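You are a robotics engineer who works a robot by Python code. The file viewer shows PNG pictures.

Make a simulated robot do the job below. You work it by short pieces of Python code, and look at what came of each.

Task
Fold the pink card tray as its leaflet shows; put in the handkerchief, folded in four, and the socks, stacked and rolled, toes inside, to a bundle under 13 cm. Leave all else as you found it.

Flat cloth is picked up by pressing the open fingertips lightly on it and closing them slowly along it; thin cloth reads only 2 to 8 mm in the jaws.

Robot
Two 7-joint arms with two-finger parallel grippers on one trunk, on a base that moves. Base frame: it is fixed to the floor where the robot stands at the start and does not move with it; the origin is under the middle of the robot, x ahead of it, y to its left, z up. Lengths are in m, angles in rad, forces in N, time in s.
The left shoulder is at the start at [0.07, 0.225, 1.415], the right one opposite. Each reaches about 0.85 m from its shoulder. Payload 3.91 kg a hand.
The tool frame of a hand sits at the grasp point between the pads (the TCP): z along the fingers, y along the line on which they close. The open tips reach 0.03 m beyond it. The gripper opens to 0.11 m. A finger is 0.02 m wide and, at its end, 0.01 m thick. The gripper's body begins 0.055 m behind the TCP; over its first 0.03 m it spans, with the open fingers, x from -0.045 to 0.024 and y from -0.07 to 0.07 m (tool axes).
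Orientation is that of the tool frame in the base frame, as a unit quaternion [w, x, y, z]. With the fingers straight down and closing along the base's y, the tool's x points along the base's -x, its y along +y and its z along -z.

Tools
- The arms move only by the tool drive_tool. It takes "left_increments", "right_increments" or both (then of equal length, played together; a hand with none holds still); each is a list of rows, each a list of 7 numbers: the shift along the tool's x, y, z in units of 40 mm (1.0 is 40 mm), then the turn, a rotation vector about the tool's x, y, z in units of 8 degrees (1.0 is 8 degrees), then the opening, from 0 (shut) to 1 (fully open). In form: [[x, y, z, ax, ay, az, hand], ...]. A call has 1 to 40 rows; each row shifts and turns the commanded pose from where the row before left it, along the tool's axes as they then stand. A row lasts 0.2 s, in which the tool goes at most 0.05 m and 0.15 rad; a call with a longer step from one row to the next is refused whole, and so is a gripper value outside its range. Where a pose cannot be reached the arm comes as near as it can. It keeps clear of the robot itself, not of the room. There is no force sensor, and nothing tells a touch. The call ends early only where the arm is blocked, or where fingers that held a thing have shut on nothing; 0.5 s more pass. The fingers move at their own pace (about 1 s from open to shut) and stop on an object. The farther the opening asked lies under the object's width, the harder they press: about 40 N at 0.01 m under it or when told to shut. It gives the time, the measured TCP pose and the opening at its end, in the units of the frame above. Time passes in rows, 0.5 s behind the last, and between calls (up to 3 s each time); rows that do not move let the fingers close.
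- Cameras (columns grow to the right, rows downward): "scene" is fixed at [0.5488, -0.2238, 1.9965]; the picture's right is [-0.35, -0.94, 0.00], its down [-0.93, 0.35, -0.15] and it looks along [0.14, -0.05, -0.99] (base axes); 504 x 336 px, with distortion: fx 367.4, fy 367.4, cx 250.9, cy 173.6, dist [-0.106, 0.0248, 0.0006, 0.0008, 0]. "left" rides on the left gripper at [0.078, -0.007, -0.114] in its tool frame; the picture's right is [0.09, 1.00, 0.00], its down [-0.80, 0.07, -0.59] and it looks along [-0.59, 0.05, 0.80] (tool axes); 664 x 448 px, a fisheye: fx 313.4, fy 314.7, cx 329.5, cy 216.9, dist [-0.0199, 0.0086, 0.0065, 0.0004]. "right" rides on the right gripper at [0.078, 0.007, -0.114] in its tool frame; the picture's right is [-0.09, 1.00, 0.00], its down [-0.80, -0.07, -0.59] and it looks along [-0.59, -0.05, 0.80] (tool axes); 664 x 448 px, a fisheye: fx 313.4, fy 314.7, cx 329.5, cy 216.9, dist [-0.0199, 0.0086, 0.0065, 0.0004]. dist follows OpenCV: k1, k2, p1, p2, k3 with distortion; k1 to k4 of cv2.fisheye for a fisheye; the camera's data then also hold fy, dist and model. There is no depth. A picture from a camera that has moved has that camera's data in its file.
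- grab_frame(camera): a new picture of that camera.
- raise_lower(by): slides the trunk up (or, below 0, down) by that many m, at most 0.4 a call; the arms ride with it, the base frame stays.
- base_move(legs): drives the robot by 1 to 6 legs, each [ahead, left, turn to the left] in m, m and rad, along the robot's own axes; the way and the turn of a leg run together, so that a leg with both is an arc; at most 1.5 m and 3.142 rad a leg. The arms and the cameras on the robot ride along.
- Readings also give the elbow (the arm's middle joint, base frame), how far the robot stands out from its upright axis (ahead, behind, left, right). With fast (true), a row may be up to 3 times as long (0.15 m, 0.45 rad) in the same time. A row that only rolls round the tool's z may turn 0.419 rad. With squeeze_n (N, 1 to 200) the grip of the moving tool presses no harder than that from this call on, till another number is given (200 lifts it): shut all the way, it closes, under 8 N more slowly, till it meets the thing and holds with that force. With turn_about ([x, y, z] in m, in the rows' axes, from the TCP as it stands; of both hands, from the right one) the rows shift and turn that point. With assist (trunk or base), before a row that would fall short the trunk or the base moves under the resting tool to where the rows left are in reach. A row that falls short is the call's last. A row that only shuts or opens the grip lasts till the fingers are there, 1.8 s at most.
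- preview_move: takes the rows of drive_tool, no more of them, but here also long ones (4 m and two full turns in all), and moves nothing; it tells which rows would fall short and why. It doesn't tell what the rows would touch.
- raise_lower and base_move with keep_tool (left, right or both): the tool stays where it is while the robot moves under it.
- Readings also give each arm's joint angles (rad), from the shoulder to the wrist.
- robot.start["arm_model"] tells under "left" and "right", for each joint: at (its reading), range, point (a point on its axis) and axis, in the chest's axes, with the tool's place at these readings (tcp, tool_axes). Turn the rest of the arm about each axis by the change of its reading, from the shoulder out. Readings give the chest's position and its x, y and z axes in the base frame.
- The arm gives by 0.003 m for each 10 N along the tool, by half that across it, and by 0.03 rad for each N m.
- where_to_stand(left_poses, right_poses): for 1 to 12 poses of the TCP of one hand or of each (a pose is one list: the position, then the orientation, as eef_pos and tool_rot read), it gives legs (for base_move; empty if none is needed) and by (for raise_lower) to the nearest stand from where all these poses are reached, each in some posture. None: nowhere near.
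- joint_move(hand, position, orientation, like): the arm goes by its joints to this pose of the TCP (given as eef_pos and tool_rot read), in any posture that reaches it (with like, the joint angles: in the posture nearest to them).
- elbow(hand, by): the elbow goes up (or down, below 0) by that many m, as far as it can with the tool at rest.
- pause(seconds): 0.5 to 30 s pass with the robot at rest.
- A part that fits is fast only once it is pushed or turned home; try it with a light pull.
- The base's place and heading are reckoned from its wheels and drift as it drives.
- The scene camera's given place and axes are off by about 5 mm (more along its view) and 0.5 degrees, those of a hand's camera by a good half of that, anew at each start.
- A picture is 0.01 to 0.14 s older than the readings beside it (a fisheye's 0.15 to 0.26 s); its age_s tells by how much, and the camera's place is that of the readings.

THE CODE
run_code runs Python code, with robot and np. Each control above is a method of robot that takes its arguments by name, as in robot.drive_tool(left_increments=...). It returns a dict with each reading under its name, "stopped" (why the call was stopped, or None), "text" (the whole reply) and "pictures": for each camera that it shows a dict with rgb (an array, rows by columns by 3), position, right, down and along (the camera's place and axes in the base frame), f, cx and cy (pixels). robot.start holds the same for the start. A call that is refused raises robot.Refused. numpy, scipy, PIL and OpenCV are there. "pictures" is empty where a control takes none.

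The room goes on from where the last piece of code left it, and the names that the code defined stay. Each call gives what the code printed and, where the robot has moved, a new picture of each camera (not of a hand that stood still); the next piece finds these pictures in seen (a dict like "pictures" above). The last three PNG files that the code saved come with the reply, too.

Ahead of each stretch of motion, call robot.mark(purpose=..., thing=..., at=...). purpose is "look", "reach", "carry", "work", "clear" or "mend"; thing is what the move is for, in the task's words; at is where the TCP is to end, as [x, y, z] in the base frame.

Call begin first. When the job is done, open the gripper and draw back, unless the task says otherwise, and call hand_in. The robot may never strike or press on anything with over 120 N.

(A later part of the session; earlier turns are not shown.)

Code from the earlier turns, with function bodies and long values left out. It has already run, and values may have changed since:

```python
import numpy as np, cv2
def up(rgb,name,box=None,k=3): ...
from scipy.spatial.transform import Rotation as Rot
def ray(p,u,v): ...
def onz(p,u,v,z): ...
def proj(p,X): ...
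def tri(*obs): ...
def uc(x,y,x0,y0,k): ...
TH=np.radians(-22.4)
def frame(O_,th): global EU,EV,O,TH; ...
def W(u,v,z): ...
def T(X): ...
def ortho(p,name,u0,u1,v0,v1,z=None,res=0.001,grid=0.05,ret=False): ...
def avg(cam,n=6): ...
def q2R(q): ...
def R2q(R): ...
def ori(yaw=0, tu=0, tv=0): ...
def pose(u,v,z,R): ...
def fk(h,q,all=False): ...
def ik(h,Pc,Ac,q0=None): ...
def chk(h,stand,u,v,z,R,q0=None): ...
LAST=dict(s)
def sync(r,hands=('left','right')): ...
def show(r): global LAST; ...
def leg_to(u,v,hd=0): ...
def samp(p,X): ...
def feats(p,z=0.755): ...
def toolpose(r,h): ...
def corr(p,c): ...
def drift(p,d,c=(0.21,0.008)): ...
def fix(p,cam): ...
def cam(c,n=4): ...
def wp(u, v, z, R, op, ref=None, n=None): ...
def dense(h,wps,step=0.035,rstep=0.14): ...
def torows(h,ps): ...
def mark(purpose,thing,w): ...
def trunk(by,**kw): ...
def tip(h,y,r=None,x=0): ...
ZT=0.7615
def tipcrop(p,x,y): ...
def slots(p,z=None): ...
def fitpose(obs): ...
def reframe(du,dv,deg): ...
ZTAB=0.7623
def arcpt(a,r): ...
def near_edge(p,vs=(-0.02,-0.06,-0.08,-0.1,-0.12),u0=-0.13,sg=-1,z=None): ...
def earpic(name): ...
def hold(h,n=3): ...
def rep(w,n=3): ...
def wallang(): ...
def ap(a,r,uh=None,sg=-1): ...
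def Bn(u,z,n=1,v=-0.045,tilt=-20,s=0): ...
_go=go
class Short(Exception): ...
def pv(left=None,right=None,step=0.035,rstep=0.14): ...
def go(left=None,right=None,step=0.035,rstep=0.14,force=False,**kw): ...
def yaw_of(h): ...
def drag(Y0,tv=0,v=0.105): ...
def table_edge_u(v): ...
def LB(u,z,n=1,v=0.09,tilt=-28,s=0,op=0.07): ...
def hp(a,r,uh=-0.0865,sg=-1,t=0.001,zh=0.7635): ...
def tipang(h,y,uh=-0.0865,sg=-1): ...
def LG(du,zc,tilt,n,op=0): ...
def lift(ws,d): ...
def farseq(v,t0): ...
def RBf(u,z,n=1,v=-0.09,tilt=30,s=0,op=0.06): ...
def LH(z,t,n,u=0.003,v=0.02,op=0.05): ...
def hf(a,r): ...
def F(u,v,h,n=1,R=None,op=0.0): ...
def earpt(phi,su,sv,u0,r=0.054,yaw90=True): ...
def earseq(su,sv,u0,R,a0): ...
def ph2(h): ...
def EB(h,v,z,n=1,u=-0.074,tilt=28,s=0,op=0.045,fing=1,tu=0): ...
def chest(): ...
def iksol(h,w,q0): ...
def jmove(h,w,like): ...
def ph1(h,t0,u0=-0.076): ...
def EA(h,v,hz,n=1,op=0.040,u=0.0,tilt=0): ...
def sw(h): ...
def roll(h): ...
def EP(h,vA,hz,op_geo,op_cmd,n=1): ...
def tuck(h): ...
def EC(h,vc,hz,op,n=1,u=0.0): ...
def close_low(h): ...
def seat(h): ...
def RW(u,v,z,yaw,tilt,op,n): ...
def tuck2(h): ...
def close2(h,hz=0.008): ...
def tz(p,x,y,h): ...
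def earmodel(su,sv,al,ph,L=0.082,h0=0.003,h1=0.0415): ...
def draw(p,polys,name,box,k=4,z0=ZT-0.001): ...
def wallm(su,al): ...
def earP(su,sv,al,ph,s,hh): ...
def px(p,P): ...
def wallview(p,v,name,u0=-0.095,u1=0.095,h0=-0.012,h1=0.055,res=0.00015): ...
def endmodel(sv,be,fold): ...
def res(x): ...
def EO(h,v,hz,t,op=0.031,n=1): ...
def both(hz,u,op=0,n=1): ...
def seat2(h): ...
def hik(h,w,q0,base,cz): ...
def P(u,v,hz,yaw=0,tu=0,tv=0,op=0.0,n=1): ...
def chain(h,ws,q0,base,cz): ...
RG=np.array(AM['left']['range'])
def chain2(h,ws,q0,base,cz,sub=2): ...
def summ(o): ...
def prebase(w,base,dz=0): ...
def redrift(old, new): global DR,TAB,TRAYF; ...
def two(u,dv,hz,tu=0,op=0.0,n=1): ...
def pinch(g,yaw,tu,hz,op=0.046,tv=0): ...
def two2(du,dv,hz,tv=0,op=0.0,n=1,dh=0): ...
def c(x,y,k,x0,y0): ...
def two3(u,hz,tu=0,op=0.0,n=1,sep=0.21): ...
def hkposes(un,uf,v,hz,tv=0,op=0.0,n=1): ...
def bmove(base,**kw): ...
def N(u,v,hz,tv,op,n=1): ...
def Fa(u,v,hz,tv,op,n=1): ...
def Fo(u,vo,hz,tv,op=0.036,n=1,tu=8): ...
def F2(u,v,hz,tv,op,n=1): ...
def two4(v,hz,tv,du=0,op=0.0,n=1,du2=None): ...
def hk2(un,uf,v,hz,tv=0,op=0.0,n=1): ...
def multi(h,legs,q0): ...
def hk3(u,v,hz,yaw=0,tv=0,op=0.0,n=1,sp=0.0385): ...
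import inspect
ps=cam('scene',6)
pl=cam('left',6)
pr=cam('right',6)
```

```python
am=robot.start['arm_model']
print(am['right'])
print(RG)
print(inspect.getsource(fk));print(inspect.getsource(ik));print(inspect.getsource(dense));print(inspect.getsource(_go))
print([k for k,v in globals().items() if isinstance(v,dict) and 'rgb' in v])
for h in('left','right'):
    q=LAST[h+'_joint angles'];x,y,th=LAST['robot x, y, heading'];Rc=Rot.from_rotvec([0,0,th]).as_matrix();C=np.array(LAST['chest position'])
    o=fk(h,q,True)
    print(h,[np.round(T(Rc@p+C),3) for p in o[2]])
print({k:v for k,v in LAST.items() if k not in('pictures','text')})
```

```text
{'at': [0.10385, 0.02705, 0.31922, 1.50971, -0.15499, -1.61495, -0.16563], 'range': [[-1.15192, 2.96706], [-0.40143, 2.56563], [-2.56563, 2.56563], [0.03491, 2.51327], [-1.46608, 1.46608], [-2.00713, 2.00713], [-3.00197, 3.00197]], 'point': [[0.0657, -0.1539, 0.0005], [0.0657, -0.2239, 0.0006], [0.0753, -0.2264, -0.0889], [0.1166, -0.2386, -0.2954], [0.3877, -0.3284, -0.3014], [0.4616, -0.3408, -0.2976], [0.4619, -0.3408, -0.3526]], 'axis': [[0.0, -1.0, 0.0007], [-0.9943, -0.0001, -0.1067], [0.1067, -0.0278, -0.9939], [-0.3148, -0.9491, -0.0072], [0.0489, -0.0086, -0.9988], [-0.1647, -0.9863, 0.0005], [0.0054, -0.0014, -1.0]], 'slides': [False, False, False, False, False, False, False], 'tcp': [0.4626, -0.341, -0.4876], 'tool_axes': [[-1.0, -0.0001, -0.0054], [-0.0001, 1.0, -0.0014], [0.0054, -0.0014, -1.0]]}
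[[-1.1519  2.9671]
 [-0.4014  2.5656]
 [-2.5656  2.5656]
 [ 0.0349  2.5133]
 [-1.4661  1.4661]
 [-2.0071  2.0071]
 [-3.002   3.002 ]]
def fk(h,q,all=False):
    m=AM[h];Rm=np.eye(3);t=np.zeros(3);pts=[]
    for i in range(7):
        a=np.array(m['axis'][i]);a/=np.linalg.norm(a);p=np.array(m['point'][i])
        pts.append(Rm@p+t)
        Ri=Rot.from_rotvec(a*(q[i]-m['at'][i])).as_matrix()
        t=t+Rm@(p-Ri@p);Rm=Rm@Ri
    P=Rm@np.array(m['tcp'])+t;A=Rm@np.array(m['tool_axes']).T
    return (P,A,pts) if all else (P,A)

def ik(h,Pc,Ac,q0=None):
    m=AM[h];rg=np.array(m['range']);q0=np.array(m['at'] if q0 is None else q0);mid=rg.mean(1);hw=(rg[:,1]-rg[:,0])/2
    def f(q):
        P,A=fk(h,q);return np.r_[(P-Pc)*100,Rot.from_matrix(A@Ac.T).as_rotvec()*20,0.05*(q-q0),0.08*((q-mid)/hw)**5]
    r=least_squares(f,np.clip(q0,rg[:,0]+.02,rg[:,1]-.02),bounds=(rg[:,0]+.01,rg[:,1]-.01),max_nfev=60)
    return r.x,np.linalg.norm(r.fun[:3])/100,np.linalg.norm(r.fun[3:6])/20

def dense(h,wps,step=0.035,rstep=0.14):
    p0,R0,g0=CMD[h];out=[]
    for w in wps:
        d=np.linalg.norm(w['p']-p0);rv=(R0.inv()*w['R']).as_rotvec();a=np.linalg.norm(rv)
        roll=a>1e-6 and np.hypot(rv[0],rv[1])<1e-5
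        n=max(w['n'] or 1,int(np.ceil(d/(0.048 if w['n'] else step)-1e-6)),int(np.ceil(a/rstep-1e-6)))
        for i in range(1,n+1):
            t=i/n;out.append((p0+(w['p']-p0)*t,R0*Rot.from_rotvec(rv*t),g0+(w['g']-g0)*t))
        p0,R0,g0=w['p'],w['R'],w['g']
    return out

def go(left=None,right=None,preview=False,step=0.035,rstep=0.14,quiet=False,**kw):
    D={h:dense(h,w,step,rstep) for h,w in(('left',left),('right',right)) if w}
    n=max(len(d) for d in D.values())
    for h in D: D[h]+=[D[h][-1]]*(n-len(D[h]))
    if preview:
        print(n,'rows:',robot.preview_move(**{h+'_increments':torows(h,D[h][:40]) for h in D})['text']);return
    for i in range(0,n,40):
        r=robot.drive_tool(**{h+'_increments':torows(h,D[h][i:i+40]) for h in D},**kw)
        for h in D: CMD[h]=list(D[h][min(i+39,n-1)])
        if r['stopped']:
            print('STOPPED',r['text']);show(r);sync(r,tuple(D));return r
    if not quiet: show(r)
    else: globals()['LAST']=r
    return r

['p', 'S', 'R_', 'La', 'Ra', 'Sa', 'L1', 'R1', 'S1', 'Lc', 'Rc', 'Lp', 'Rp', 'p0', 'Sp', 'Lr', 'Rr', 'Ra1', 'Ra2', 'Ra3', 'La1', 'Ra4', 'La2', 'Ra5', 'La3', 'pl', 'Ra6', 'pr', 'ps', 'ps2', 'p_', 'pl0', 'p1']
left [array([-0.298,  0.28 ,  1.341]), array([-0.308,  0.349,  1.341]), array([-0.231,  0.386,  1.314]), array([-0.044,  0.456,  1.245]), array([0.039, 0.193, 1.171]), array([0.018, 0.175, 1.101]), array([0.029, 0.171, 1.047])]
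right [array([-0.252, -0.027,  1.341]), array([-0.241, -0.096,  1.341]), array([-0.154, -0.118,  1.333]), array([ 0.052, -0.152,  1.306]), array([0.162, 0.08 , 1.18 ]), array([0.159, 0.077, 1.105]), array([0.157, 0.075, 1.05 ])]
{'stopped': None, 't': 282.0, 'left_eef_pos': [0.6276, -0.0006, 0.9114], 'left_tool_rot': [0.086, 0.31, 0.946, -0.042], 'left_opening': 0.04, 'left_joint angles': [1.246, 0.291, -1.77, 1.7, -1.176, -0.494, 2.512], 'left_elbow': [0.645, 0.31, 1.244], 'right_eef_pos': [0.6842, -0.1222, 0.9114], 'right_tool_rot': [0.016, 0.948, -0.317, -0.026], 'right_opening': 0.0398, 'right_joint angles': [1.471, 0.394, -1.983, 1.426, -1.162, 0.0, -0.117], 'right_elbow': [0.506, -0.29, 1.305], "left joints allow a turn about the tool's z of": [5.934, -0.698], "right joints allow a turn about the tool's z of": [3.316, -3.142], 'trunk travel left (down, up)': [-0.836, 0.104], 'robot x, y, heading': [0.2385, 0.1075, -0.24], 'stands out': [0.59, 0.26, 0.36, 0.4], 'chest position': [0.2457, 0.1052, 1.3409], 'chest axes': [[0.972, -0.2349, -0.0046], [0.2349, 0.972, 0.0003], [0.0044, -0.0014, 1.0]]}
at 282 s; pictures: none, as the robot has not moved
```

```python
print(T(ps['position']))
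qL=np.array(LAST['left_joint angles']);qR=np.array(LAST['right_joint angles'])
def lean(u,v,h,d,a,op=0.0,side=-90,b=0,n=1):
    # strip direction d (deg, toe->cuff); hand top leans by a toward the cuff; b: leans to the left of the strip direction
    D=np.cos(np.radians(d))*EU+np.sin(np.radians(d))*EV;N=np.cross([0,0,1.],D)
    Rm=Rot.from_rotvec(N*np.radians(a))*Rot.from_rotvec(-D*np.radians(b))*ori(d+side)
    return wp(u,v,ZTAB+h,Rm,op,ref=[0,0,0.03],n=n)
def pts(h,q,base,cz):
    Rc_=Rot.from_rotvec([0,0,TH+np.radians(base[2])]).as_matrix();C=W(base[0],base[1],cz)+Rc_@np.array([-0.002,-0.004,0])
    o=fk(h,q,True);return [T(Rc_@p+C) for p in o[2]]
for base in[(-0.341,0.11,9),(-0.337,0.17,0)]:
  for cz in(1.25,1.2,1.15,1.1):
    print(base,cz)
    o=chain2('left',[P(0.06,0.16,0.12,-14),lean(0.25,0.36,0.08,3,-5),lean(0.325,0.398,0,3,-5)],qL,base,cz,4);print(' L',np.round(o[-1][0],2),round(o[-1][1]*1e3,1),np.round(pts('left',o[-1][0],base,cz)[3:6],3).tolist())
    o=chain2('right',[P(0.15,0.07,0.12,165),lean(0.27,-0.03,0.08,12,-5,side=90),lean(0.338,-0.04,0,12,-5,side=90)],qR,base,cz,4);print(' R',np.round(o[-1][0],2),round(o[-1][1]*1e3,1),np.round(pts('right',o[-1][0],base,cz)[3:6],3).tolist())
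```

```text
[ 0.061  -0.0757  1.9957]
(-0.341, 0.11, 9) 1.25
 L [ 1.28 -0.05 -2.56  0.2  -0.69  0.7   0.74] 26.2 [[-0.031, 0.356, 1.148], [0.232, 0.361, 1.037], [0.273, 0.398, 0.985]]
 R [ 1.31  0.16 -2.1   0.36 -1.    0.38  0.36] 0.0 [[0.045, -0.089, 1.163], [0.298, -0.022, 1.05], [0.319, -0.044, 0.981]]
(-0.341, 0.11, 9) 1.2
 L [ 1.37 -0.06 -2.56  0.24 -0.8   0.76  0.69] 15.1 [[-0.022, 0.357, 1.126], [0.248, 0.356, 1.032], [0.286, 0.398, 0.983]]
 R [ 1.42  0.29 -1.98  0.61 -1.1   0.25  0.37] 0.0 [[0.053, -0.128, 1.15], [0.303, -0.03, 1.053], [0.319, -0.044, 0.981]]
(-0.341, 0.11, 9) 1.15
 L [ 1.47 -0.06 -2.56  0.28 -0.9   0.82  0.64] 7.8 [[-0.016, 0.358, 1.105], [0.259, 0.352, 1.029], [0.296, 0.397, 0.982]]
 R [ 1.56  0.36 -2.04  0.77 -1.14  0.28  0.45] 0.0 [[0.055, -0.147, 1.138], [0.3, -0.029, 1.052], [0.319, -0.044, 0.981]]
(-0.341, 0.11, 9) 1.1
 L [ 1.57 -0.06 -2.56  0.32 -0.99  0.86  0.59] 3.8 [[-0.013, 0.359, 1.084], [0.266, 0.348, 1.027], [0.301, 0.397, 0.981]]
 R [ 1.69  0.38 -2.1   0.87 -1.17  0.35  0.5 ] 0.0 [[0.053, -0.156, 1.125], [0.296, -0.026, 1.051], [0.319, -0.044, 0.981]]
(-0.337, 0.17, 0) 1.25
 L [ 1.31  0.03 -2.49  0.29 -0.8   0.67  0.76] 0.1 [[0.013, 0.39, 1.157], [0.27, 0.361, 1.037], [0.306, 0.397, 0.981]]
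 R [ 1.28 -0.02 -2.56  0.22 -0.74  0.74  0.58] 6.5 [[0.009, -0.04, 1.149], [0.269, -0.011, 1.035], [0.311, -0.045, 0.982]]
(-0.337, 0.17, 0) 1.2
 L [ 1.41  0.13 -2.12  0.41 -1.08  0.4   0.5 ] 0.0 [[0.021, 0.415, 1.142], [0.287, 0.37, 1.049], [0.306, 0.397, 0.981]]
 R [ 1.4   0.02 -2.44  0.33 -0.91  0.69  0.46] 0.0 [[0.02, -0.05, 1.137], [0.285, -0.008, 1.037], [0.319, -0.044, 0.981]]
(-0.337, 0.17, 0) 1.15
 L [ 1.53  0.23 -2.08  0.61 -1.15  0.35  0.54] 0.0 [[0.022, 0.443, 1.131], [0.288, 0.374, 1.051], [0.306, 0.397, 0.981]]
 R [ 1.51  0.09 -2.2   0.42 -1.11  0.52  0.3 ] 0.0 [[0.026, -0.068, 1.12], [0.296, -0.012, 1.045], [0.319, -0.044, 0.981]]
(-0.337, 0.17, 0) 1.1
 L [ 1.66  0.27 -2.13  0.73 -1.18  0.41  0.6 ] 0.0 [[0.02, 0.455, 1.118], [0.284, 0.371, 1.049], [0.306, 0.397, 0.981]]
 R [ 1.63  0.15 -2.18  0.56 -1.18  0.51  0.31] 0.0 [[0.026, -0.086, 1.107], [0.295, -0.014, 1.046], [0.319, -0.044, 0.981]]
at 282 s; pictures: none, as the robot has not moved
```

```python
def dv(d): return np.array([np.cos(np.radians(d)),np.sin(np.radians(d))])
base=(-0.337,0.22,0)
for h,q0 in(('left',qL),('right',qR)):
  for d in(15,45,75,-90,-120,-150,180):
    for cz in(1.2,1.35):
      best=None
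      for side in(-90,90):
        c0=np.array([0.14,0.39]);A=c0-0.13*dv(d);B=c0+0.07*dv(d);C=c0+0.12*dv(d)
        ws=[lean(*A,0,d,-5,side=side),lean(*(A+0.07*dv(d)),0.015,d,40,side=side),lean(*(c0-0.02*dv(d)),0,d,-5,side=side),lean(*C,0.025,d,40,side=side)]
        for q7 in(-1.8,0,1.8):
            q=q0.copy();q[6]=q7
            o=chain2(h,ws,q,base,cz,2);e=max(x[1] for x in o);m=min(x[3] for x in o)
            sc=e*100-m
            if best is None or sc<best[0]: best=(sc,side,e,m,max(max(pts(h,x[0],base,cz)[3][1],pts(h,x[0],base,cz)[4][1]) for x in o),o)
      print(h,d,cz,'side',best[1],'err %.1f margin %.2f maxv %.2f'%(best[2]*1e3,best[3],best[4]),np.round(best[5][0][0],1),np.round(best[5][-1][0],1))
```

```text
left 15 1.2 side 90 err 71.7 margin 0.01 maxv 0.62 [ 1.4  0.7 -2.   2.1 -1.2 -0.4 -1.5] [ 1.5  0.1 -2.6  0.5 -1.1  1.2 -2.3]
left 15 1.35 side 90 err 87.7 margin 0.09 maxv 0.49 [-0.2  0.2 -0.4  1.7 -0.2 -1.3  2.4] [ 1.   0.   0.2  0.1  0.  -1.5  1.8]
left 45 1.2 side 90 err 26.0 margin 0.01 maxv 0.58 [ 1.5  0.4 -2.   1.8 -1.2 -0.3 -0.9] [ 1.5  0.3 -2.6  0.5 -0.9  1.4 -1.8]
left 45 1.35 side 90 err 54.6 margin 0.01 maxv 0.55 [ 1.   0.4 -1.8  1.4 -1.1 -0.6 -1.4] [ 1.   0.2 -2.6  0.1 -0.3  1.4 -1.4]
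left 75 1.2 side 90 err 0.0 margin 0.29 maxv 0.64 [ 1.6  0.2 -2.1  1.5 -1.1  0.  -0.5] [ 1.4  0.8 -2.   1.  -1.   0.9 -1.6]
left 75 1.35 side -90 err 0.0 margin 0.27 maxv 0.61 [ 1.   0.2 -1.7  1.  -1.1 -0.5  2.1] [ 1.   0.4 -2.3  0.3 -0.4  1.3  1.9]
left -90 1.2 side 90 err 21.7 margin 0.01 maxv 0.68 [ 1.3  1.  -1.6  1.5 -1.2 -0.1  2.1] [ 1.6 -0.4 -2.4  1.  -1.5  0.3  2.9]
left -90 1.35 side 90 err 0.0 margin 0.10 maxv 0.63 [ 0.8  0.7 -1.2  1.  -1.1 -0.3  1.7] [ 0.7 -0.3 -1.   0.4 -0.3 -1.6  1.2]
left -120 1.2 side -90 err 0.0 margin 0.03 maxv 0.61 [ 1.6  0.6 -2.1  1.2 -1.   0.3 -1.5] [ 1.7 -0.4 -2.4  1.5 -1.4 -0.  -0.2]
left -120 1.35 side -90 err 0.0 margin 0.32 maxv 0.57 [ 1.1  0.4 -1.8  0.5 -1.   0.2 -1.9] [ 0.5  0.  -1.2  1.1 -1.1 -1.7 -1.6]
left -150 1.2 side -90 err 0.0 margin 0.08 maxv 0.59 [ 1.6  0.3 -2.3  0.9 -1.   0.5 -1.9] [ 1.7 -0.2 -2.4  2.  -1.4 -0.5 -0.3]
left -150 1.35 side -90 err 8.5 margin 0.01 maxv 0.55 [ 1.1  0.  -2.6  0.2 -0.7  0.8 -1.8] [ 0.7  0.4 -1.8  1.6 -0.9 -1.5 -1.7]
left 180 1.2 side -90 err 0.0 margin 0.11 maxv 0.57 [ 0.8 -0.   0.1  0.8 -0.8 -1.7  2.3] [-0.6  0.5 -0.5  2.3  0.6 -0.9  1.6]
left 180 1.35 side -90 err 11.2 margin 0.09 maxv 0.53 [ 0.9 -0.1 -0.   0.1 -0.  -1.1  1.7] [-0.6  0.3 -0.4  1.9  0.4 -0.6  1.8]
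right 15 1.2 side -90 err 163.9 margin 0.01 maxv 0.37 [ 1.4 -0.2 -1.9  1.4 -1.2 -0.2 -1.8] [ 1.5 -0.4 -2.6  0.5 -0.4  1.1 -1.6]
right 15 1.35 side -90 err 203.4 margin 0.01 maxv 0.31 [ 0.2 -0.2 -1.   1.1 -0.2 -1.3  2.5] [ 0.9 -0.4 -0.2  0.3 -0.5 -1.2  2.3]
right 45 1.2 side 90 err 207.9 margin 0.01 maxv 0.36 [ 1.4 -0.  -1.9  1.5 -1.2 -0.2  0.7] [ 0.8 -0.4 -0.7  0.8 -0.6 -1.5 -1. ]
right 45 1.35 side 90 err 228.6 margin 0.01 maxv 0.30 [ 1.1 -0.1 -2.1  1.1 -0.9 -0.2  0.5] [ 0.7 -0.4 -0.7  0.6 -0.5 -1.2 -1.1]
right 75 1.2 side 90 err 200.7 margin 0.01 maxv 0.37 [ 1.5  0.1 -1.9  1.4 -1.1 -0.   0. ] [ 0.6 -0.4 -1.   1.  -0.1 -1.7 -1.9]
right 75 1.35 side 90 err 218.0 margin 0.01 maxv 0.35 [ 1.2 -0.1 -2.2  1.  -0.8 -0.  -0.1] [ 0.6 -0.4 -1.1  0.7 -0.3 -1.3 -1.6]
right -90 1.2 side -90 err 100.3 margin 0.01 maxv 0.35 [ 0.8 -0.4 -1.   0.8 -0.9 -1.  -1.2] [ 0.9  0.5 -1.2  1.4 -1.  -0.1 -0.9]
right -90 1.35 side -90 err 128.1 margin 0.01 maxv 0.34 [ 0.6 -0.4 -1.1  0.6 -0.4 -0.9 -1.6] [ 0.5  0.1 -0.5  0.8 -1.1 -0.5 -1.8]
right -120 1.2 side -90 err 111.9 margin 0.01 maxv 0.33 [ 0.9 -0.4 -0.9  0.7 -0.8 -1.  -0.8] [ 0.4  0.5 -1.   1.9 -0.8 -0.7 -0.6]
right -120 1.35 side -90 err 146.3 margin 0.01 maxv 0.32 [ 0.7 -0.4 -1.   0.5 -0.4 -0.8 -1.2] [ 0.1  0.3 -0.8  1.5 -0.4 -0.6 -1.3]
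right -150 1.2 side 90 err 101.7 margin 0.01 maxv 0.30 [ 0.9 -0.4 -0.7  0.5 -0.8 -1.1  2.6] [ 0.5  0.4 -1.5  1.9  0.2 -1.2  2.4]
right -150 1.35 side -90 err 140.0 margin 0.01 maxv 0.29 [ 0.8 -0.4 -0.8  0.4 -0.4 -0.8 -0.9] [ 0.3  0.3 -1.5  1.5  0.4 -0.8 -0.8]
right 180 1.2 side 90 err 68.9 margin 0.01 maxv 0.33 [ 1.  -0.4 -0.5  0.4 -0.7 -1.2  2.8] [ 0.7 -0.1 -1.9  1.5  0.7 -1.7  2.7]
right 180 1.35 side 90 err 109.9 margin 0.01 maxv 0.34 [ 0.8 -0.4 -0.6  0.3 -0.3 -0.9  2.5] [ 0.3 -0.2 -1.7  1.   0.9 -1.1  2.5]
at 282 s; pictures: none, as the robot has not moved
```

```python
toe=np.array([0.05,0.25]);D=67
for base in[(-0.337,0.22,0),(-0.337,0.22,4)]:
 for cz in(1.2,1.27):
  for a0 in(-45,-60):
    ws=[lean(0.25,0.1,0.3,30,-30,side=90),lean(*(toe+0.29*dv(D)),0.30,D,a0,side=90),lean(*(toe+0.15*dv(D)),0.14,D,-40,side=90),lean(*toe,0.01,D,-22,side=90)]
    o=chain2('right',ws,[1.42,0.29,-1.98,0.61,-1.1,0.25,0.37],base,cz,3)
    print(base,cz,a0,[(round(x[1]*1e3),round(x[3],2)) for x in o],np.round(o[1][0],2),np.round(o[-1][0],2))
  ws=[lean(0.325,0.398,0,3,-5),lean(0.22,0.47,0.2,30,-10),lean(*(toe+0.29*dv(D)),0.30,D,-15),lean(*(toe+0.15*dv(D)),0.14,D,-20),lean(*toe,0.015,D,-22)]
  o=chain2('left',ws,[1.41,0.13,-2.12,0.41,-1.08,0.4,0.5],base,cz,3)
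  print('  L',[(round(x[1]*1e3),round(x[3],2),round(x[2][1],2)) for x in o],np.round(o[2][0],2),np.round(o[-1][0],2))
```

```text
(-0.337, 0.22, 0) 1.2 -45 [(0, np.float64(0.33)), (0, np.float64(0.28)), (0, np.float64(0.67)), (0, np.float64(0.57))] [ 1.84 -0.12 -1.66  1.3  -0.77  0.04  0.38] [ 1.28  0.48 -1.8   1.88 -0.89 -0.4   0.06]
(-0.337, 0.22, 0) 1.2 -60 [(0, np.float64(0.33)), (0, np.float64(0.45)), (0, np.float64(0.67)), (0, np.float64(0.57))] [ 1.68  0.04 -1.66  1.51 -0.49 -0.19  0.25] [ 1.27  0.49 -1.79  1.88 -0.9  -0.4   0.05]
  L [(0, np.float64(0.34), np.float64(0.43)), (0, np.float64(0.21), np.float64(0.61)), (0, np.float64(0.11), np.float64(0.6)), (0, np.float64(0.23), np.float64(0.52)), (0, np.float64(0.08), np.float64(0.38))] [ 2.51  0.59 -2.44  1.75 -1.35  0.46  2.04] [ 1.67 -0.15 -2.19  1.62 -1.31 -0.01  2.92]
(-0.337, 0.22, 0) 1.27 -45 [(0, np.float64(0.4)), (0, np.float64(0.29)), (0, np.float64(0.67)), (0, np.float64(0.69))] [ 1.64 -0.11 -1.65  1.29 -0.74 -0.1   0.23] [ 1.06  0.47 -1.75  1.71 -0.78 -0.47 -0.18]
(-0.337, 0.22, 0) 1.27 -60 [(0, np.float64(0.4)), (0, np.float64(0.45)), (0, np.float64(0.67)), (0, np.float64(0.68))] [ 1.48  0.04 -1.67  1.48 -0.41 -0.26  0.07] [ 1.05  0.47 -1.74  1.71 -0.78 -0.48 -0.19]
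  L [(5, np.float64(0.01), np.float64(0.41)), (0, np.float64(0.24), np.float64(0.62)), (0, np.float64(0.14), np.float64(0.62)), (0, np.float64(0.22), np.float64(0.52)), (0, np.float64(0.14), np.float64(0.38))] [ 2.32  0.67 -2.37  1.79 -1.33  0.27  2.1 ] [ 1.42 -0.15 -2.19  1.42 -1.33 -0.2   2.81]
(-0.337, 0.22, 4) 1.2 -45 [(0, np.float64(0.31)), (0, np.float64(0.38)), (0, np.float64(0.68)), (0, np.float64(0.58))] [ 1.84 -0.02 -1.68  1.38 -0.77  0.01  0.41] [ 1.27  0.57 -1.79  1.94 -0.88 -0.43  0.08]
(-0.337, 0.22, 4) 1.2 -60 [(0, np.float64(0.31)), (0, np.float64(0.54)), (0, np.float64(0.68)), (0, np.float64(0.57))] [ 1.69  0.14 -1.67  1.58 -0.49 -0.23  0.28] [ 1.26  0.58 -1.78  1.93 -0.89 -0.43  0.07]
  L [(0, np.float64(0.01), np.float64(0.41)), (0, np.float64(0.23), np.float64(0.6)), (0, np.float64(0.14), np.float64(0.59)), (0, np.float64(0.24), np.float64(0.52)), (0, np.float64(0.14), np.float64(0.38))] [ 2.46  0.49 -2.4   1.69 -1.32  0.48  2.03] [ 1.65 -0.23 -2.17  1.55 -1.32 -0.01  2.86]
(-0.337, 0.22, 4) 1.27 -45 [(0, np.float64(0.35)), (0, np.float64(0.38)), (0, np.float64(0.76)), (0, np.float64(0.71))] [ 1.63 -0.02 -1.65  1.37 -0.75 -0.14  0.26] [ 1.05  0.56 -1.75  1.77 -0.76 -0.5  -0.16]
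(-0.337, 0.22, 4) 1.27 -60 [(0, np.float64(0.35)), (0, np.float64(0.54)), (0, np.float64(0.76)), (0, np.float64(0.7))] [ 1.48  0.14 -1.66  1.55 -0.42 -0.31  0.08] [ 1.04  0.56 -1.73  1.77 -0.76 -0.5  -0.17]
  L [(16, np.float64(0.01), np.float64(0.41)), (0, np.float64(0.26), np.float64(0.61)), (0, np.float64(0.17), np.float64(0.61)), (0, np.float64(0.23), np.float64(0.52)), (0, np.float64(0.13), np.float64(0.39))] [ 2.27  0.56 -2.33  1.72 -1.3   0.3   2.09] [ 1.4  -0.22 -2.17  1.34 -1.34 -0.2   2.74]
at 282 s; pictures: none, as the robot has not moved
```

```python
ortho(ps,'a.png',0.25,0.56,-0.12,0.2,z=ZT+0.002,res=0.0004,grid=0.05)
B0=(-0.341,0.11,9)
wl=[P(0.02,0.30,0.22,-35,op=0.04,n=None),P(-0.02,0.47,0.27,-60,op=0.04,n=None)]
wr=[lean(0.20,0.02,0.17,45,-3,0.04,side=90,n=None),lean(0.27,-0.05,0.20,12,-5,0.04,side=90,n=None)]
print(pv(wl,wr))
o=chain2('left',[hold('left')]+wl,qL,B0,1.341,3);print(summ(o),np.round(o[-1][0],2),o[-1][2])
o=chain2('right',[hold('right')]+wr,qR,B0,1.341,3);print(summ(o),np.round(o[-1][0],2),pts('right',o[-1][0],B0,1.341)[3:6])
ws=[lean(0.335,-0.04,0.0,12,-5,side=90),lean(0.25,0.0,0.2,30,-25,side=90),lean(0.18,0.25,0.32,55,-45,side=90),lean(*(toe+0.29*dv(D)),0.30,D,-60,side=90),lean(*(toe+0.15*dv(D)),0.14,D,-40,side=90),lean(*toe,0.01,D,-22,side=90)]
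o=chain2('right',ws,o[-1][0],B0,1.22,3);print([(round(x[1]*1e3),round(x[3],2)) for x in o])
for x in o: print(np.round(pts('right',x[0],B0,1.22)[3:6],3).tolist())
```

```text
(11, 'every row is in reach')
err 0.0 margin 0.12 elbow v 0.63 q0 [ 1.26  0.3  -1.79  1.69 -1.15 -0.46  2.48] [ 2.1   1.22 -2.23  2.14 -1.34  0.06  1.23] [-0.2493  0.6292  1.3897]
err 0.0 margin 0.32 elbow v -0.15 q0 [ 1.48  0.36 -2.01  1.39 -1.14  0.04 -0.11] [ 1.63  0.63 -1.98  1.28 -1.15  0.1   0.63] [array([ 0.0333, -0.2248,  1.3487]), array([ 0.2394, -0.0504,  1.2555]), array([ 0.2513, -0.0539,  1.1815])]
[(0, np.float64(0.41)), (0, np.float64(0.38)), (0, np.float64(0.56)), (0, np.float64(0.28)), (0, np.float64(0.52)), (0, np.float64(0.54))]
[[0.052, -0.123, 1.161], [0.299, -0.029, 1.053], [0.316, -0.044, 0.981]]
[[-0.015, -0.299, 1.258], [0.149, -0.067, 1.231], [0.169, -0.046, 1.162]]
[[0.032, -0.205, 1.291], [0.073, 0.077, 1.295], [0.091, 0.123, 1.238]]
[[0.041, -0.004, 1.225], [0.083, 0.278, 1.212], [0.089, 0.342, 1.172]]
[[0.051, -0.073, 1.163], [0.064, 0.21, 1.127], [0.053, 0.258, 1.071]]
[[0.036, -0.134, 1.11], [0.042, 0.143, 1.04], [0.018, 0.174, 0.976]]
at 282 s; pictures: scene, a.png
```

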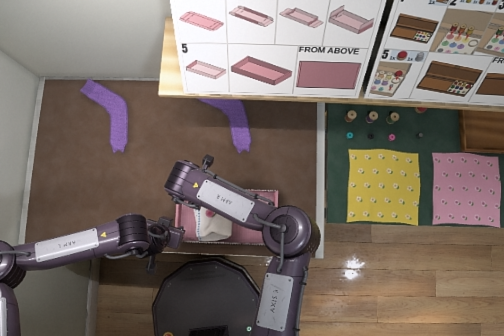

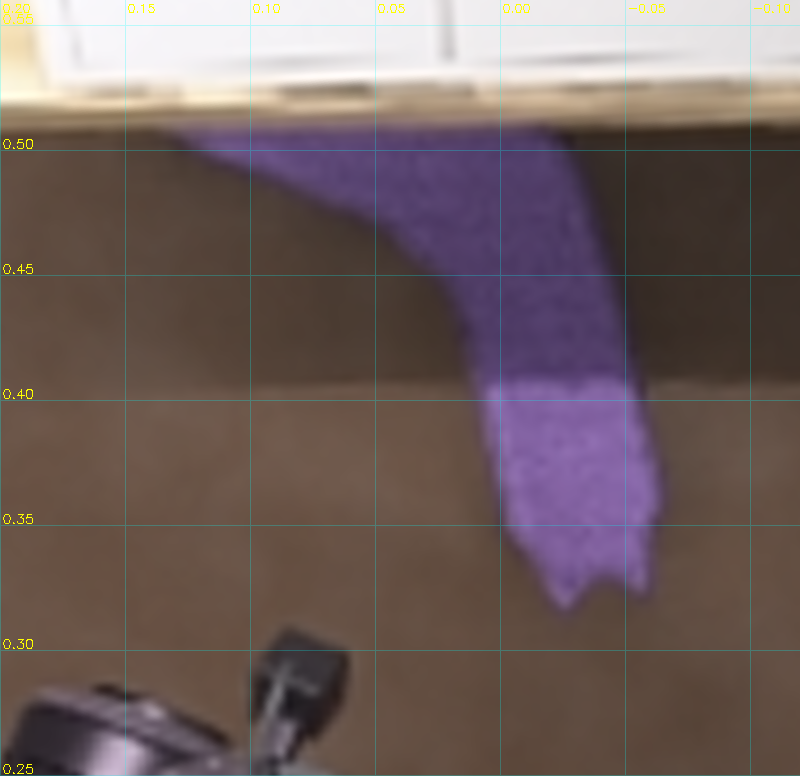

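```python
SK='the socks'
wr=[lean(0.20,0.02,0.16,45,-3,0.04,side=90,n=None),lean(0.275,-0.052,0.185,12,-5,0.04,side=90,n=None)]
mark('reach',SK,lean(0.335,-0.04,0.0,12,-5,side=90))
r=go(wl,wr)
print(T(r['left_elbow']))
r=trunk(-0.12)
print(T(r['left_elbow']),tip('right',0),tip('left',0))
pr=cam('right',6);ps=cam('scene',4)
up(pr['rgb'],'r.png',None,2);up(ps['rgb'],'s.png',None,2)
```

```text
t 285.2 stopped None chest z 1.34 base [0.2385, 0.1074, -0.24]
  left uvz [-0.022   0.4712  1.0608] err mm [-2.   1.2 -1.5] rot err [-0.33 -0.25  0.15] open 0.04 q [ 2.    1.27 -2.1   2.18 -1.39  0.03  1.26]
  right uvz [ 0.2735 -0.0507  0.9768] err mm [ 1.1  1.9 -0.4] rot err [ 0.16 -0.16  0.39] open 0.0398 q [ 1.51  0.66 -1.8   1.24 -1.21 -0.    0.53]
[-0.253   0.6412  1.375 ]
t 287.3 stopped None chest z 1.2216 base [0.2385, 0.1074, -0.24]
  left uvz [-0.0219  0.4707  0.9415] err mm [0. 0. 0.] rot err [0. 0. 0.] open 0.04 q [ 1.98  1.27 -2.09  2.18 -1.39  0.03  1.26]
  right uvz [ 0.2738 -0.0516  0.8574] err mm [0. 0. 0.] rot err [0. 0. 0.] open 0.0398 q [ 1.5   0.66 -1.8   1.24 -1.21 -0.01  0.52]
[-0.253   0.6412  1.255 ] [ 0.2764 -0.051   0.8275] [-0.0217  0.4705  0.9115]
at 287 s; pictures: scene, right, left, r.png, s.png
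```

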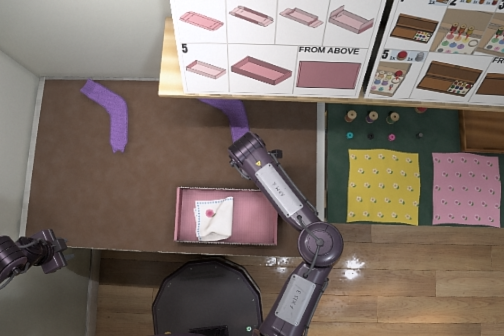

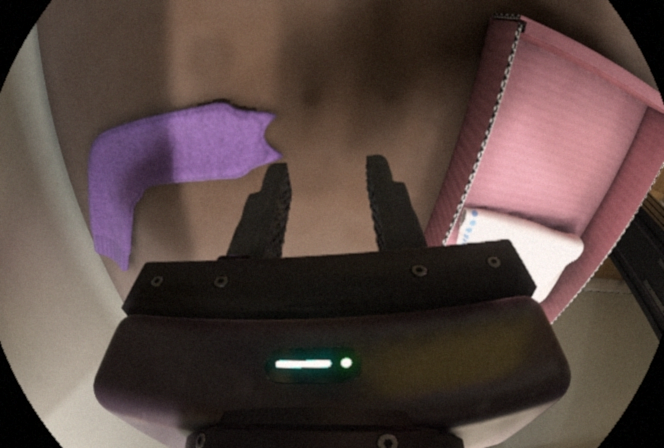

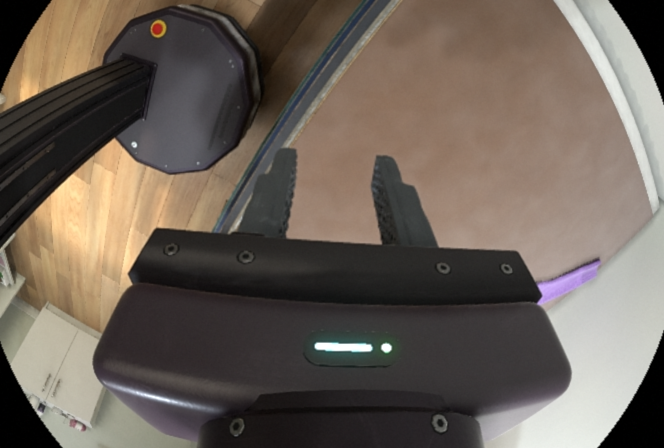

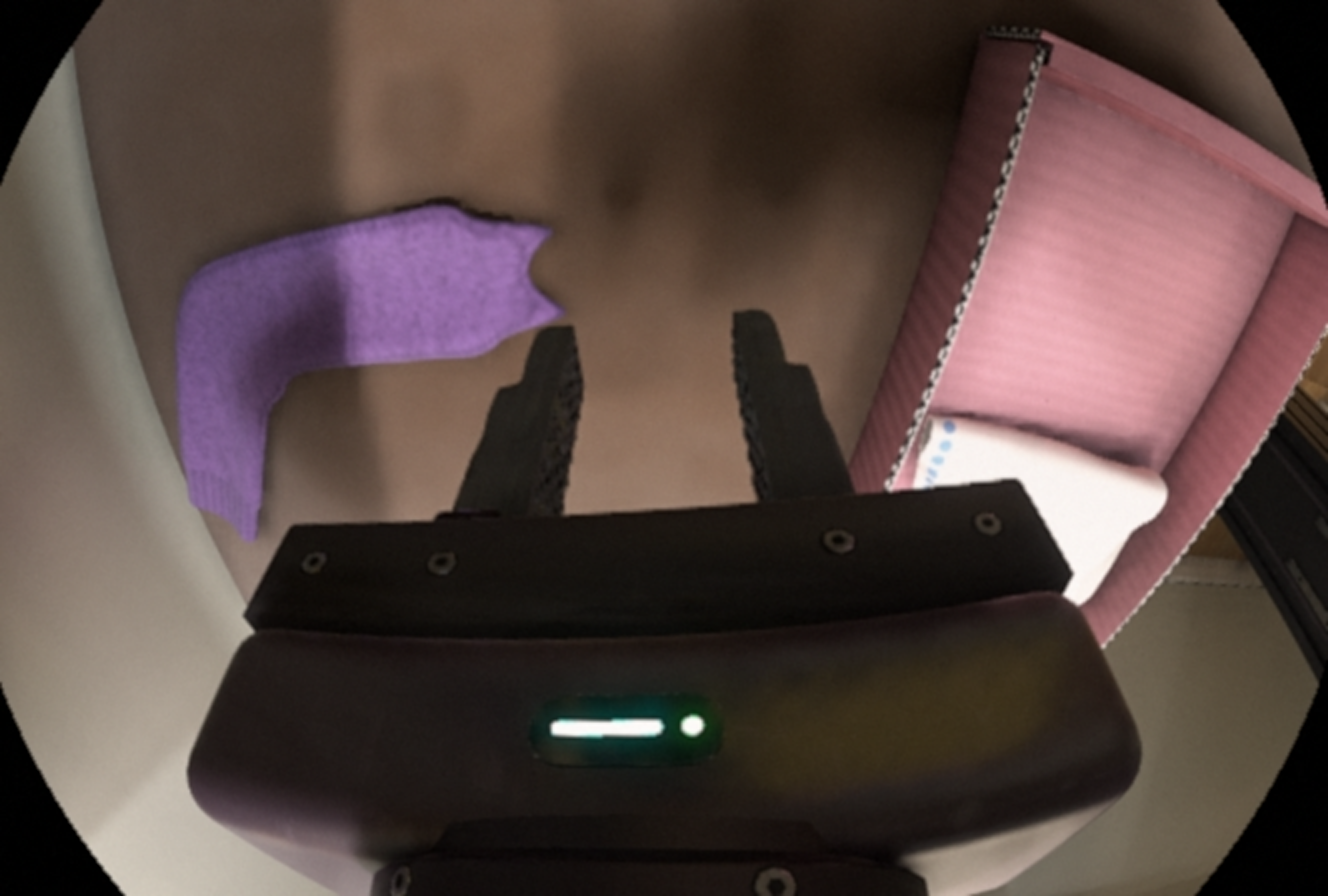

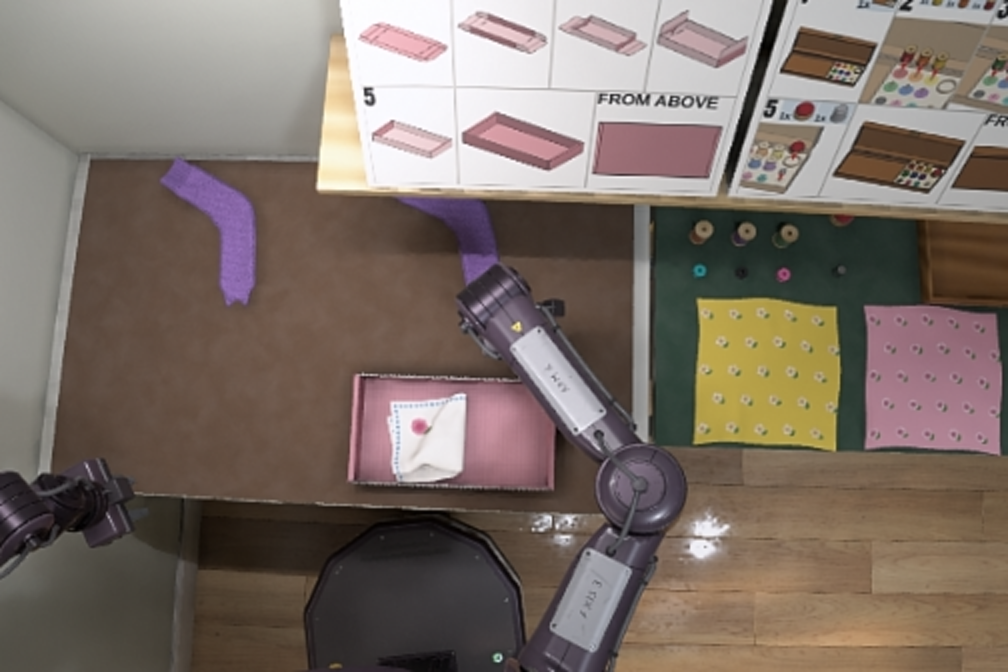

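```python
up(pr['rgb'],'r.png',(150,80,310,200),8)
ortho(pr,'a.png',0.28,0.6,-0.1,0.22,z=ZT,res=0.0004,grid=0.02)
pr_a=pr
print(T(pr['position']))
```

```text
[ 0.2717 -0.1331  0.9694]
at 287 s; pictures: r.png, a.png
```

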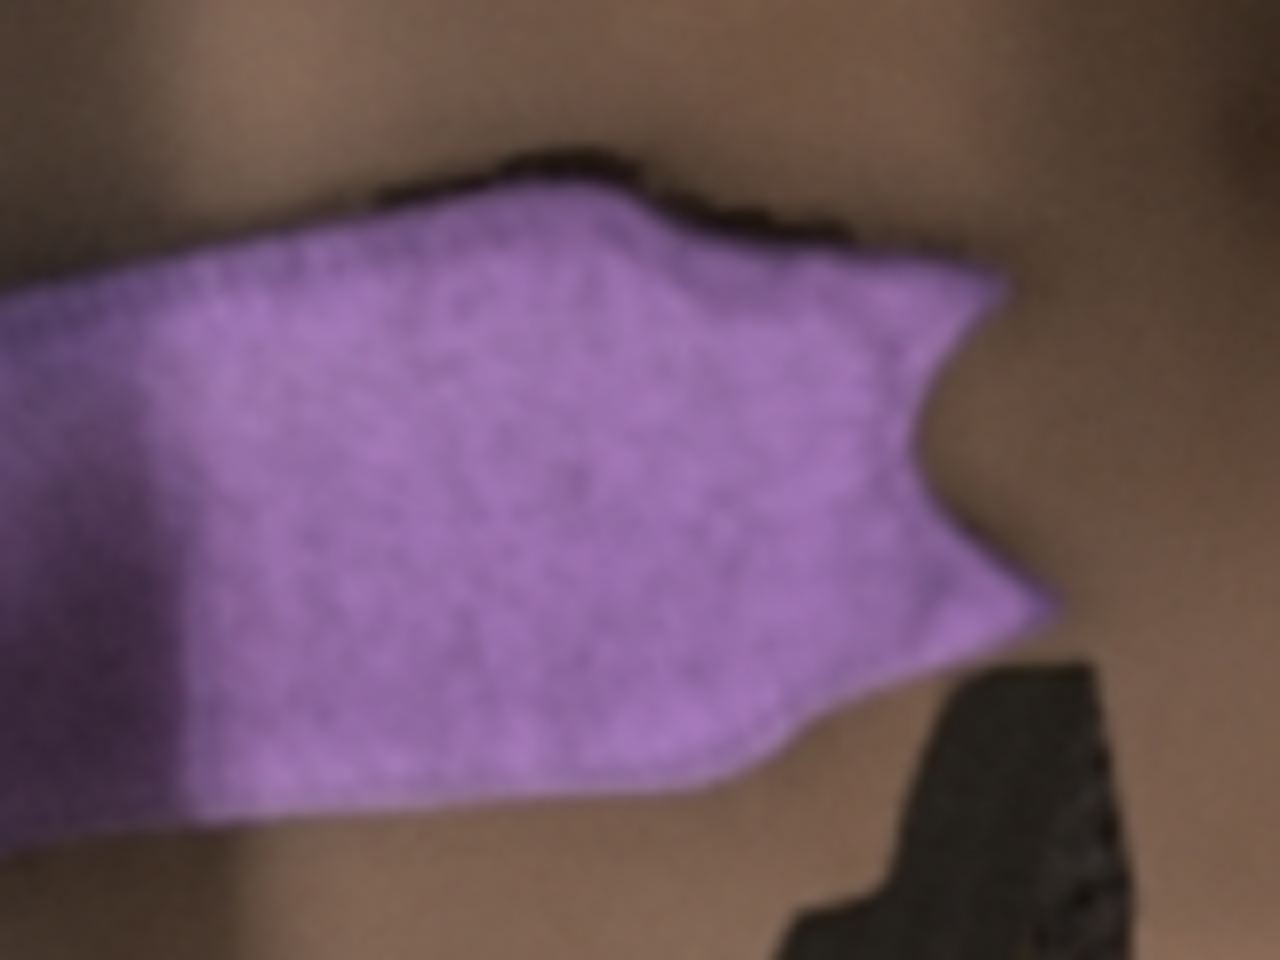

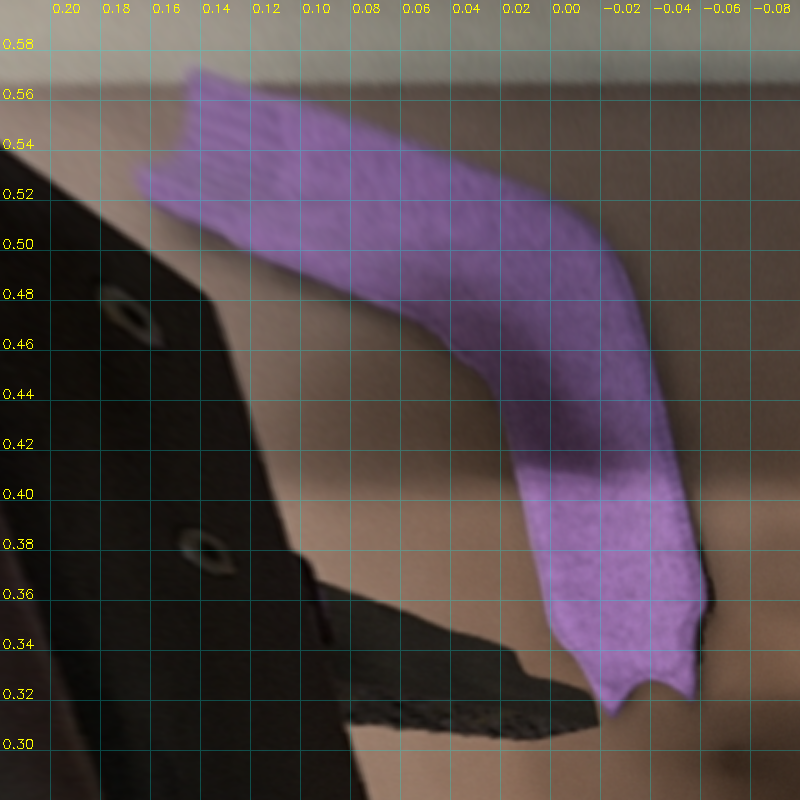

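```python
E2=np.array([0.3178,-0.041]);d2=12
c2=E2+0.015*dv(d2)
ws=[lean(*(c2-0.02*dv(d2)),0.035,d2,-5,0.042,side=90,n=2),lean(*c2,0.012,d2,-5,0.042,side=90,n=2),lean(*c2,0.0032,d2,-5,0.042,side=90,n=2)]
ws.append(rep(ws[-1],1))
r=go(None,ws)
print(tip('right',1),tip('right',-1),ZTAB)
pr=cam('right',6);ps=cam('scene',4)
up(pr['rgb'],'r.png',(160,60,460,260),4);up(ps['rgb'],'s.png',(150,60,350,200),5)
```

```text
t 289.2 stopped None chest z 1.2216 base [0.2385, 0.1074, -0.24]
  left uvz [-0.0217  0.4711  0.9408] err mm [ 0.1  0.5 -0.7] rot err [0. 0. 0.] open 0.04 q [ 1.98  1.27 -2.09  2.18 -1.39  0.03  1.26]
  right uvz [ 0.3303 -0.038   0.7948] err mm [ 0.4  0.5 -0.6] rot err [-0.33  0.11 -0.04] open 0.0426 q [ 1.38  0.34 -1.88  0.65 -1.11  0.14  0.33]
[ 0.3121 -0.042   0.7631] [ 0.3536 -0.0332  0.7667] 0.7623
at 289 s; pictures: scene, right, r.png, s.png
```

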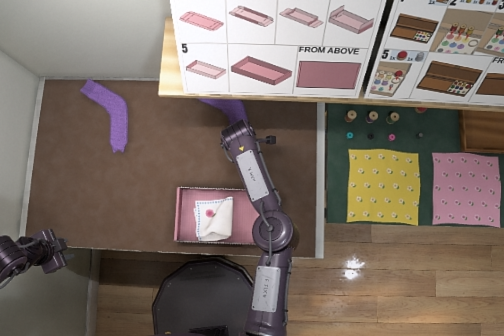

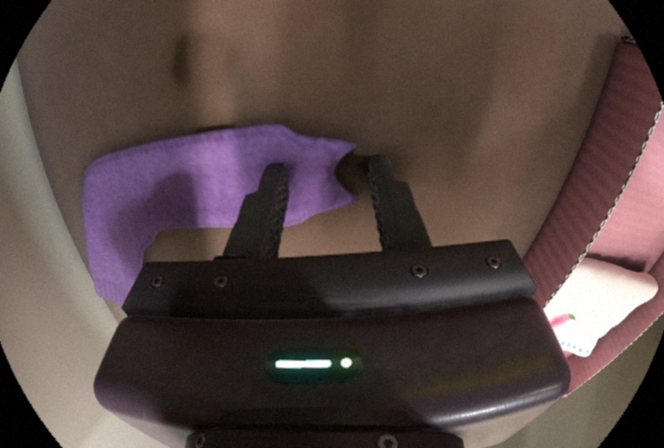

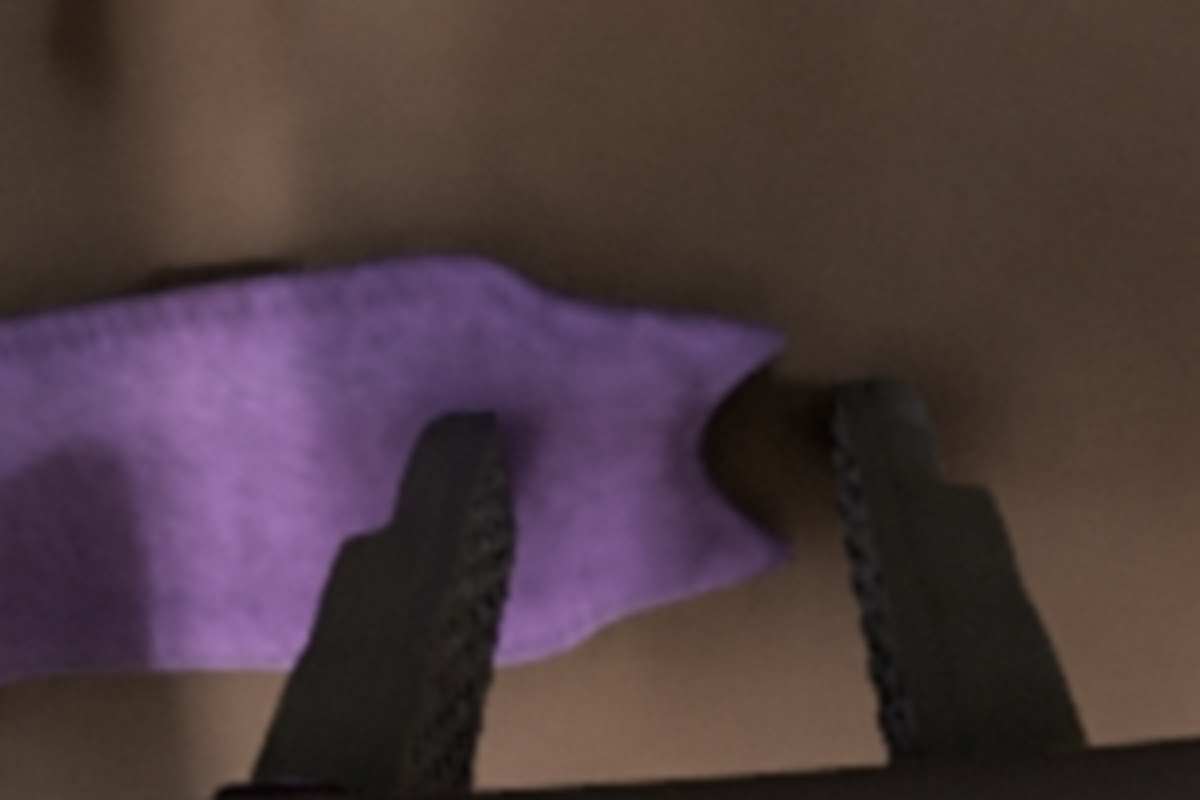

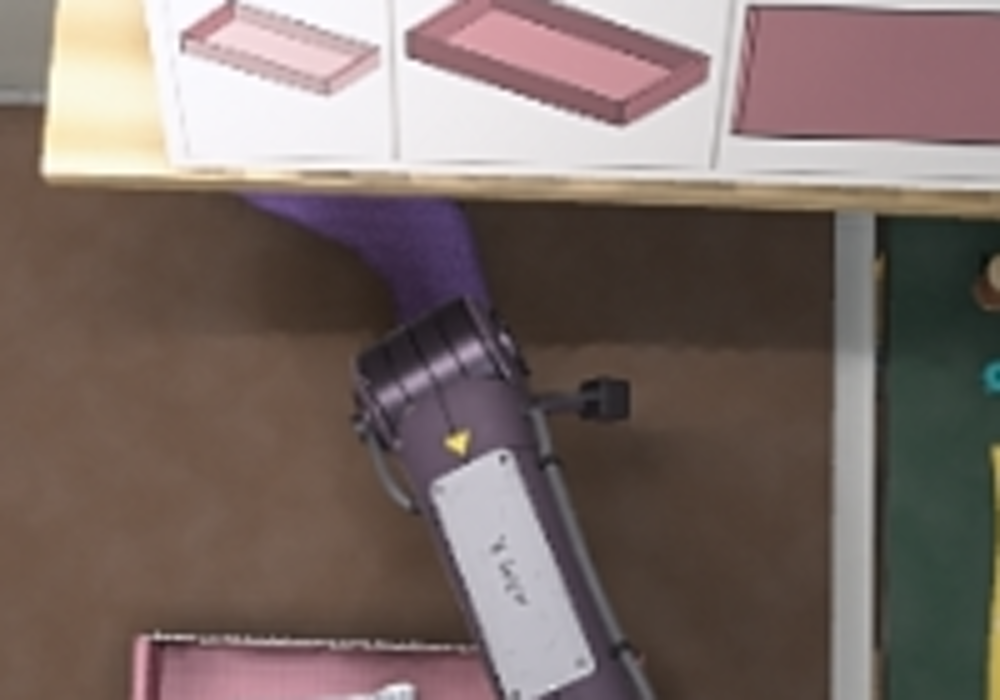

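```python
ws=[lean(*(c2+0.001*dv(d2)),0.0012,d2,-2,0.042,side=90,n=2)]
ws.append(rep(ws[-1],1))
r=go(None,ws)
print(tip('right',1),tip('right',-1),ZTAB)
pr=cam('right',6)
up(pr['rgb'],'r.png',(160,60,460,260),4)
```

```text
t 290.3 stopped None chest z 1.2216 base [0.2385, 0.1075, -0.24]
  left uvz [-0.022   0.4709  0.9409] err mm [-0.1  0.3 -0.6] rot err [0. 0. 0.] open 0.04 q [ 1.98  1.26 -2.09  2.18 -1.39  0.03  1.26]
  right uvz [ 0.3343 -0.0375  0.7935] err mm [1.9 0.3 0. ] rot err [-0.2   0.16 -0.1 ] open 0.0426 q [ 1.35  0.16 -1.98  0.32 -1.16  0.32  0.24]
[ 0.3144 -0.0418  0.7628] [ 0.3561 -0.033   0.7642] 0.7623
at 290 s; pictures: scene, right, r.png
```

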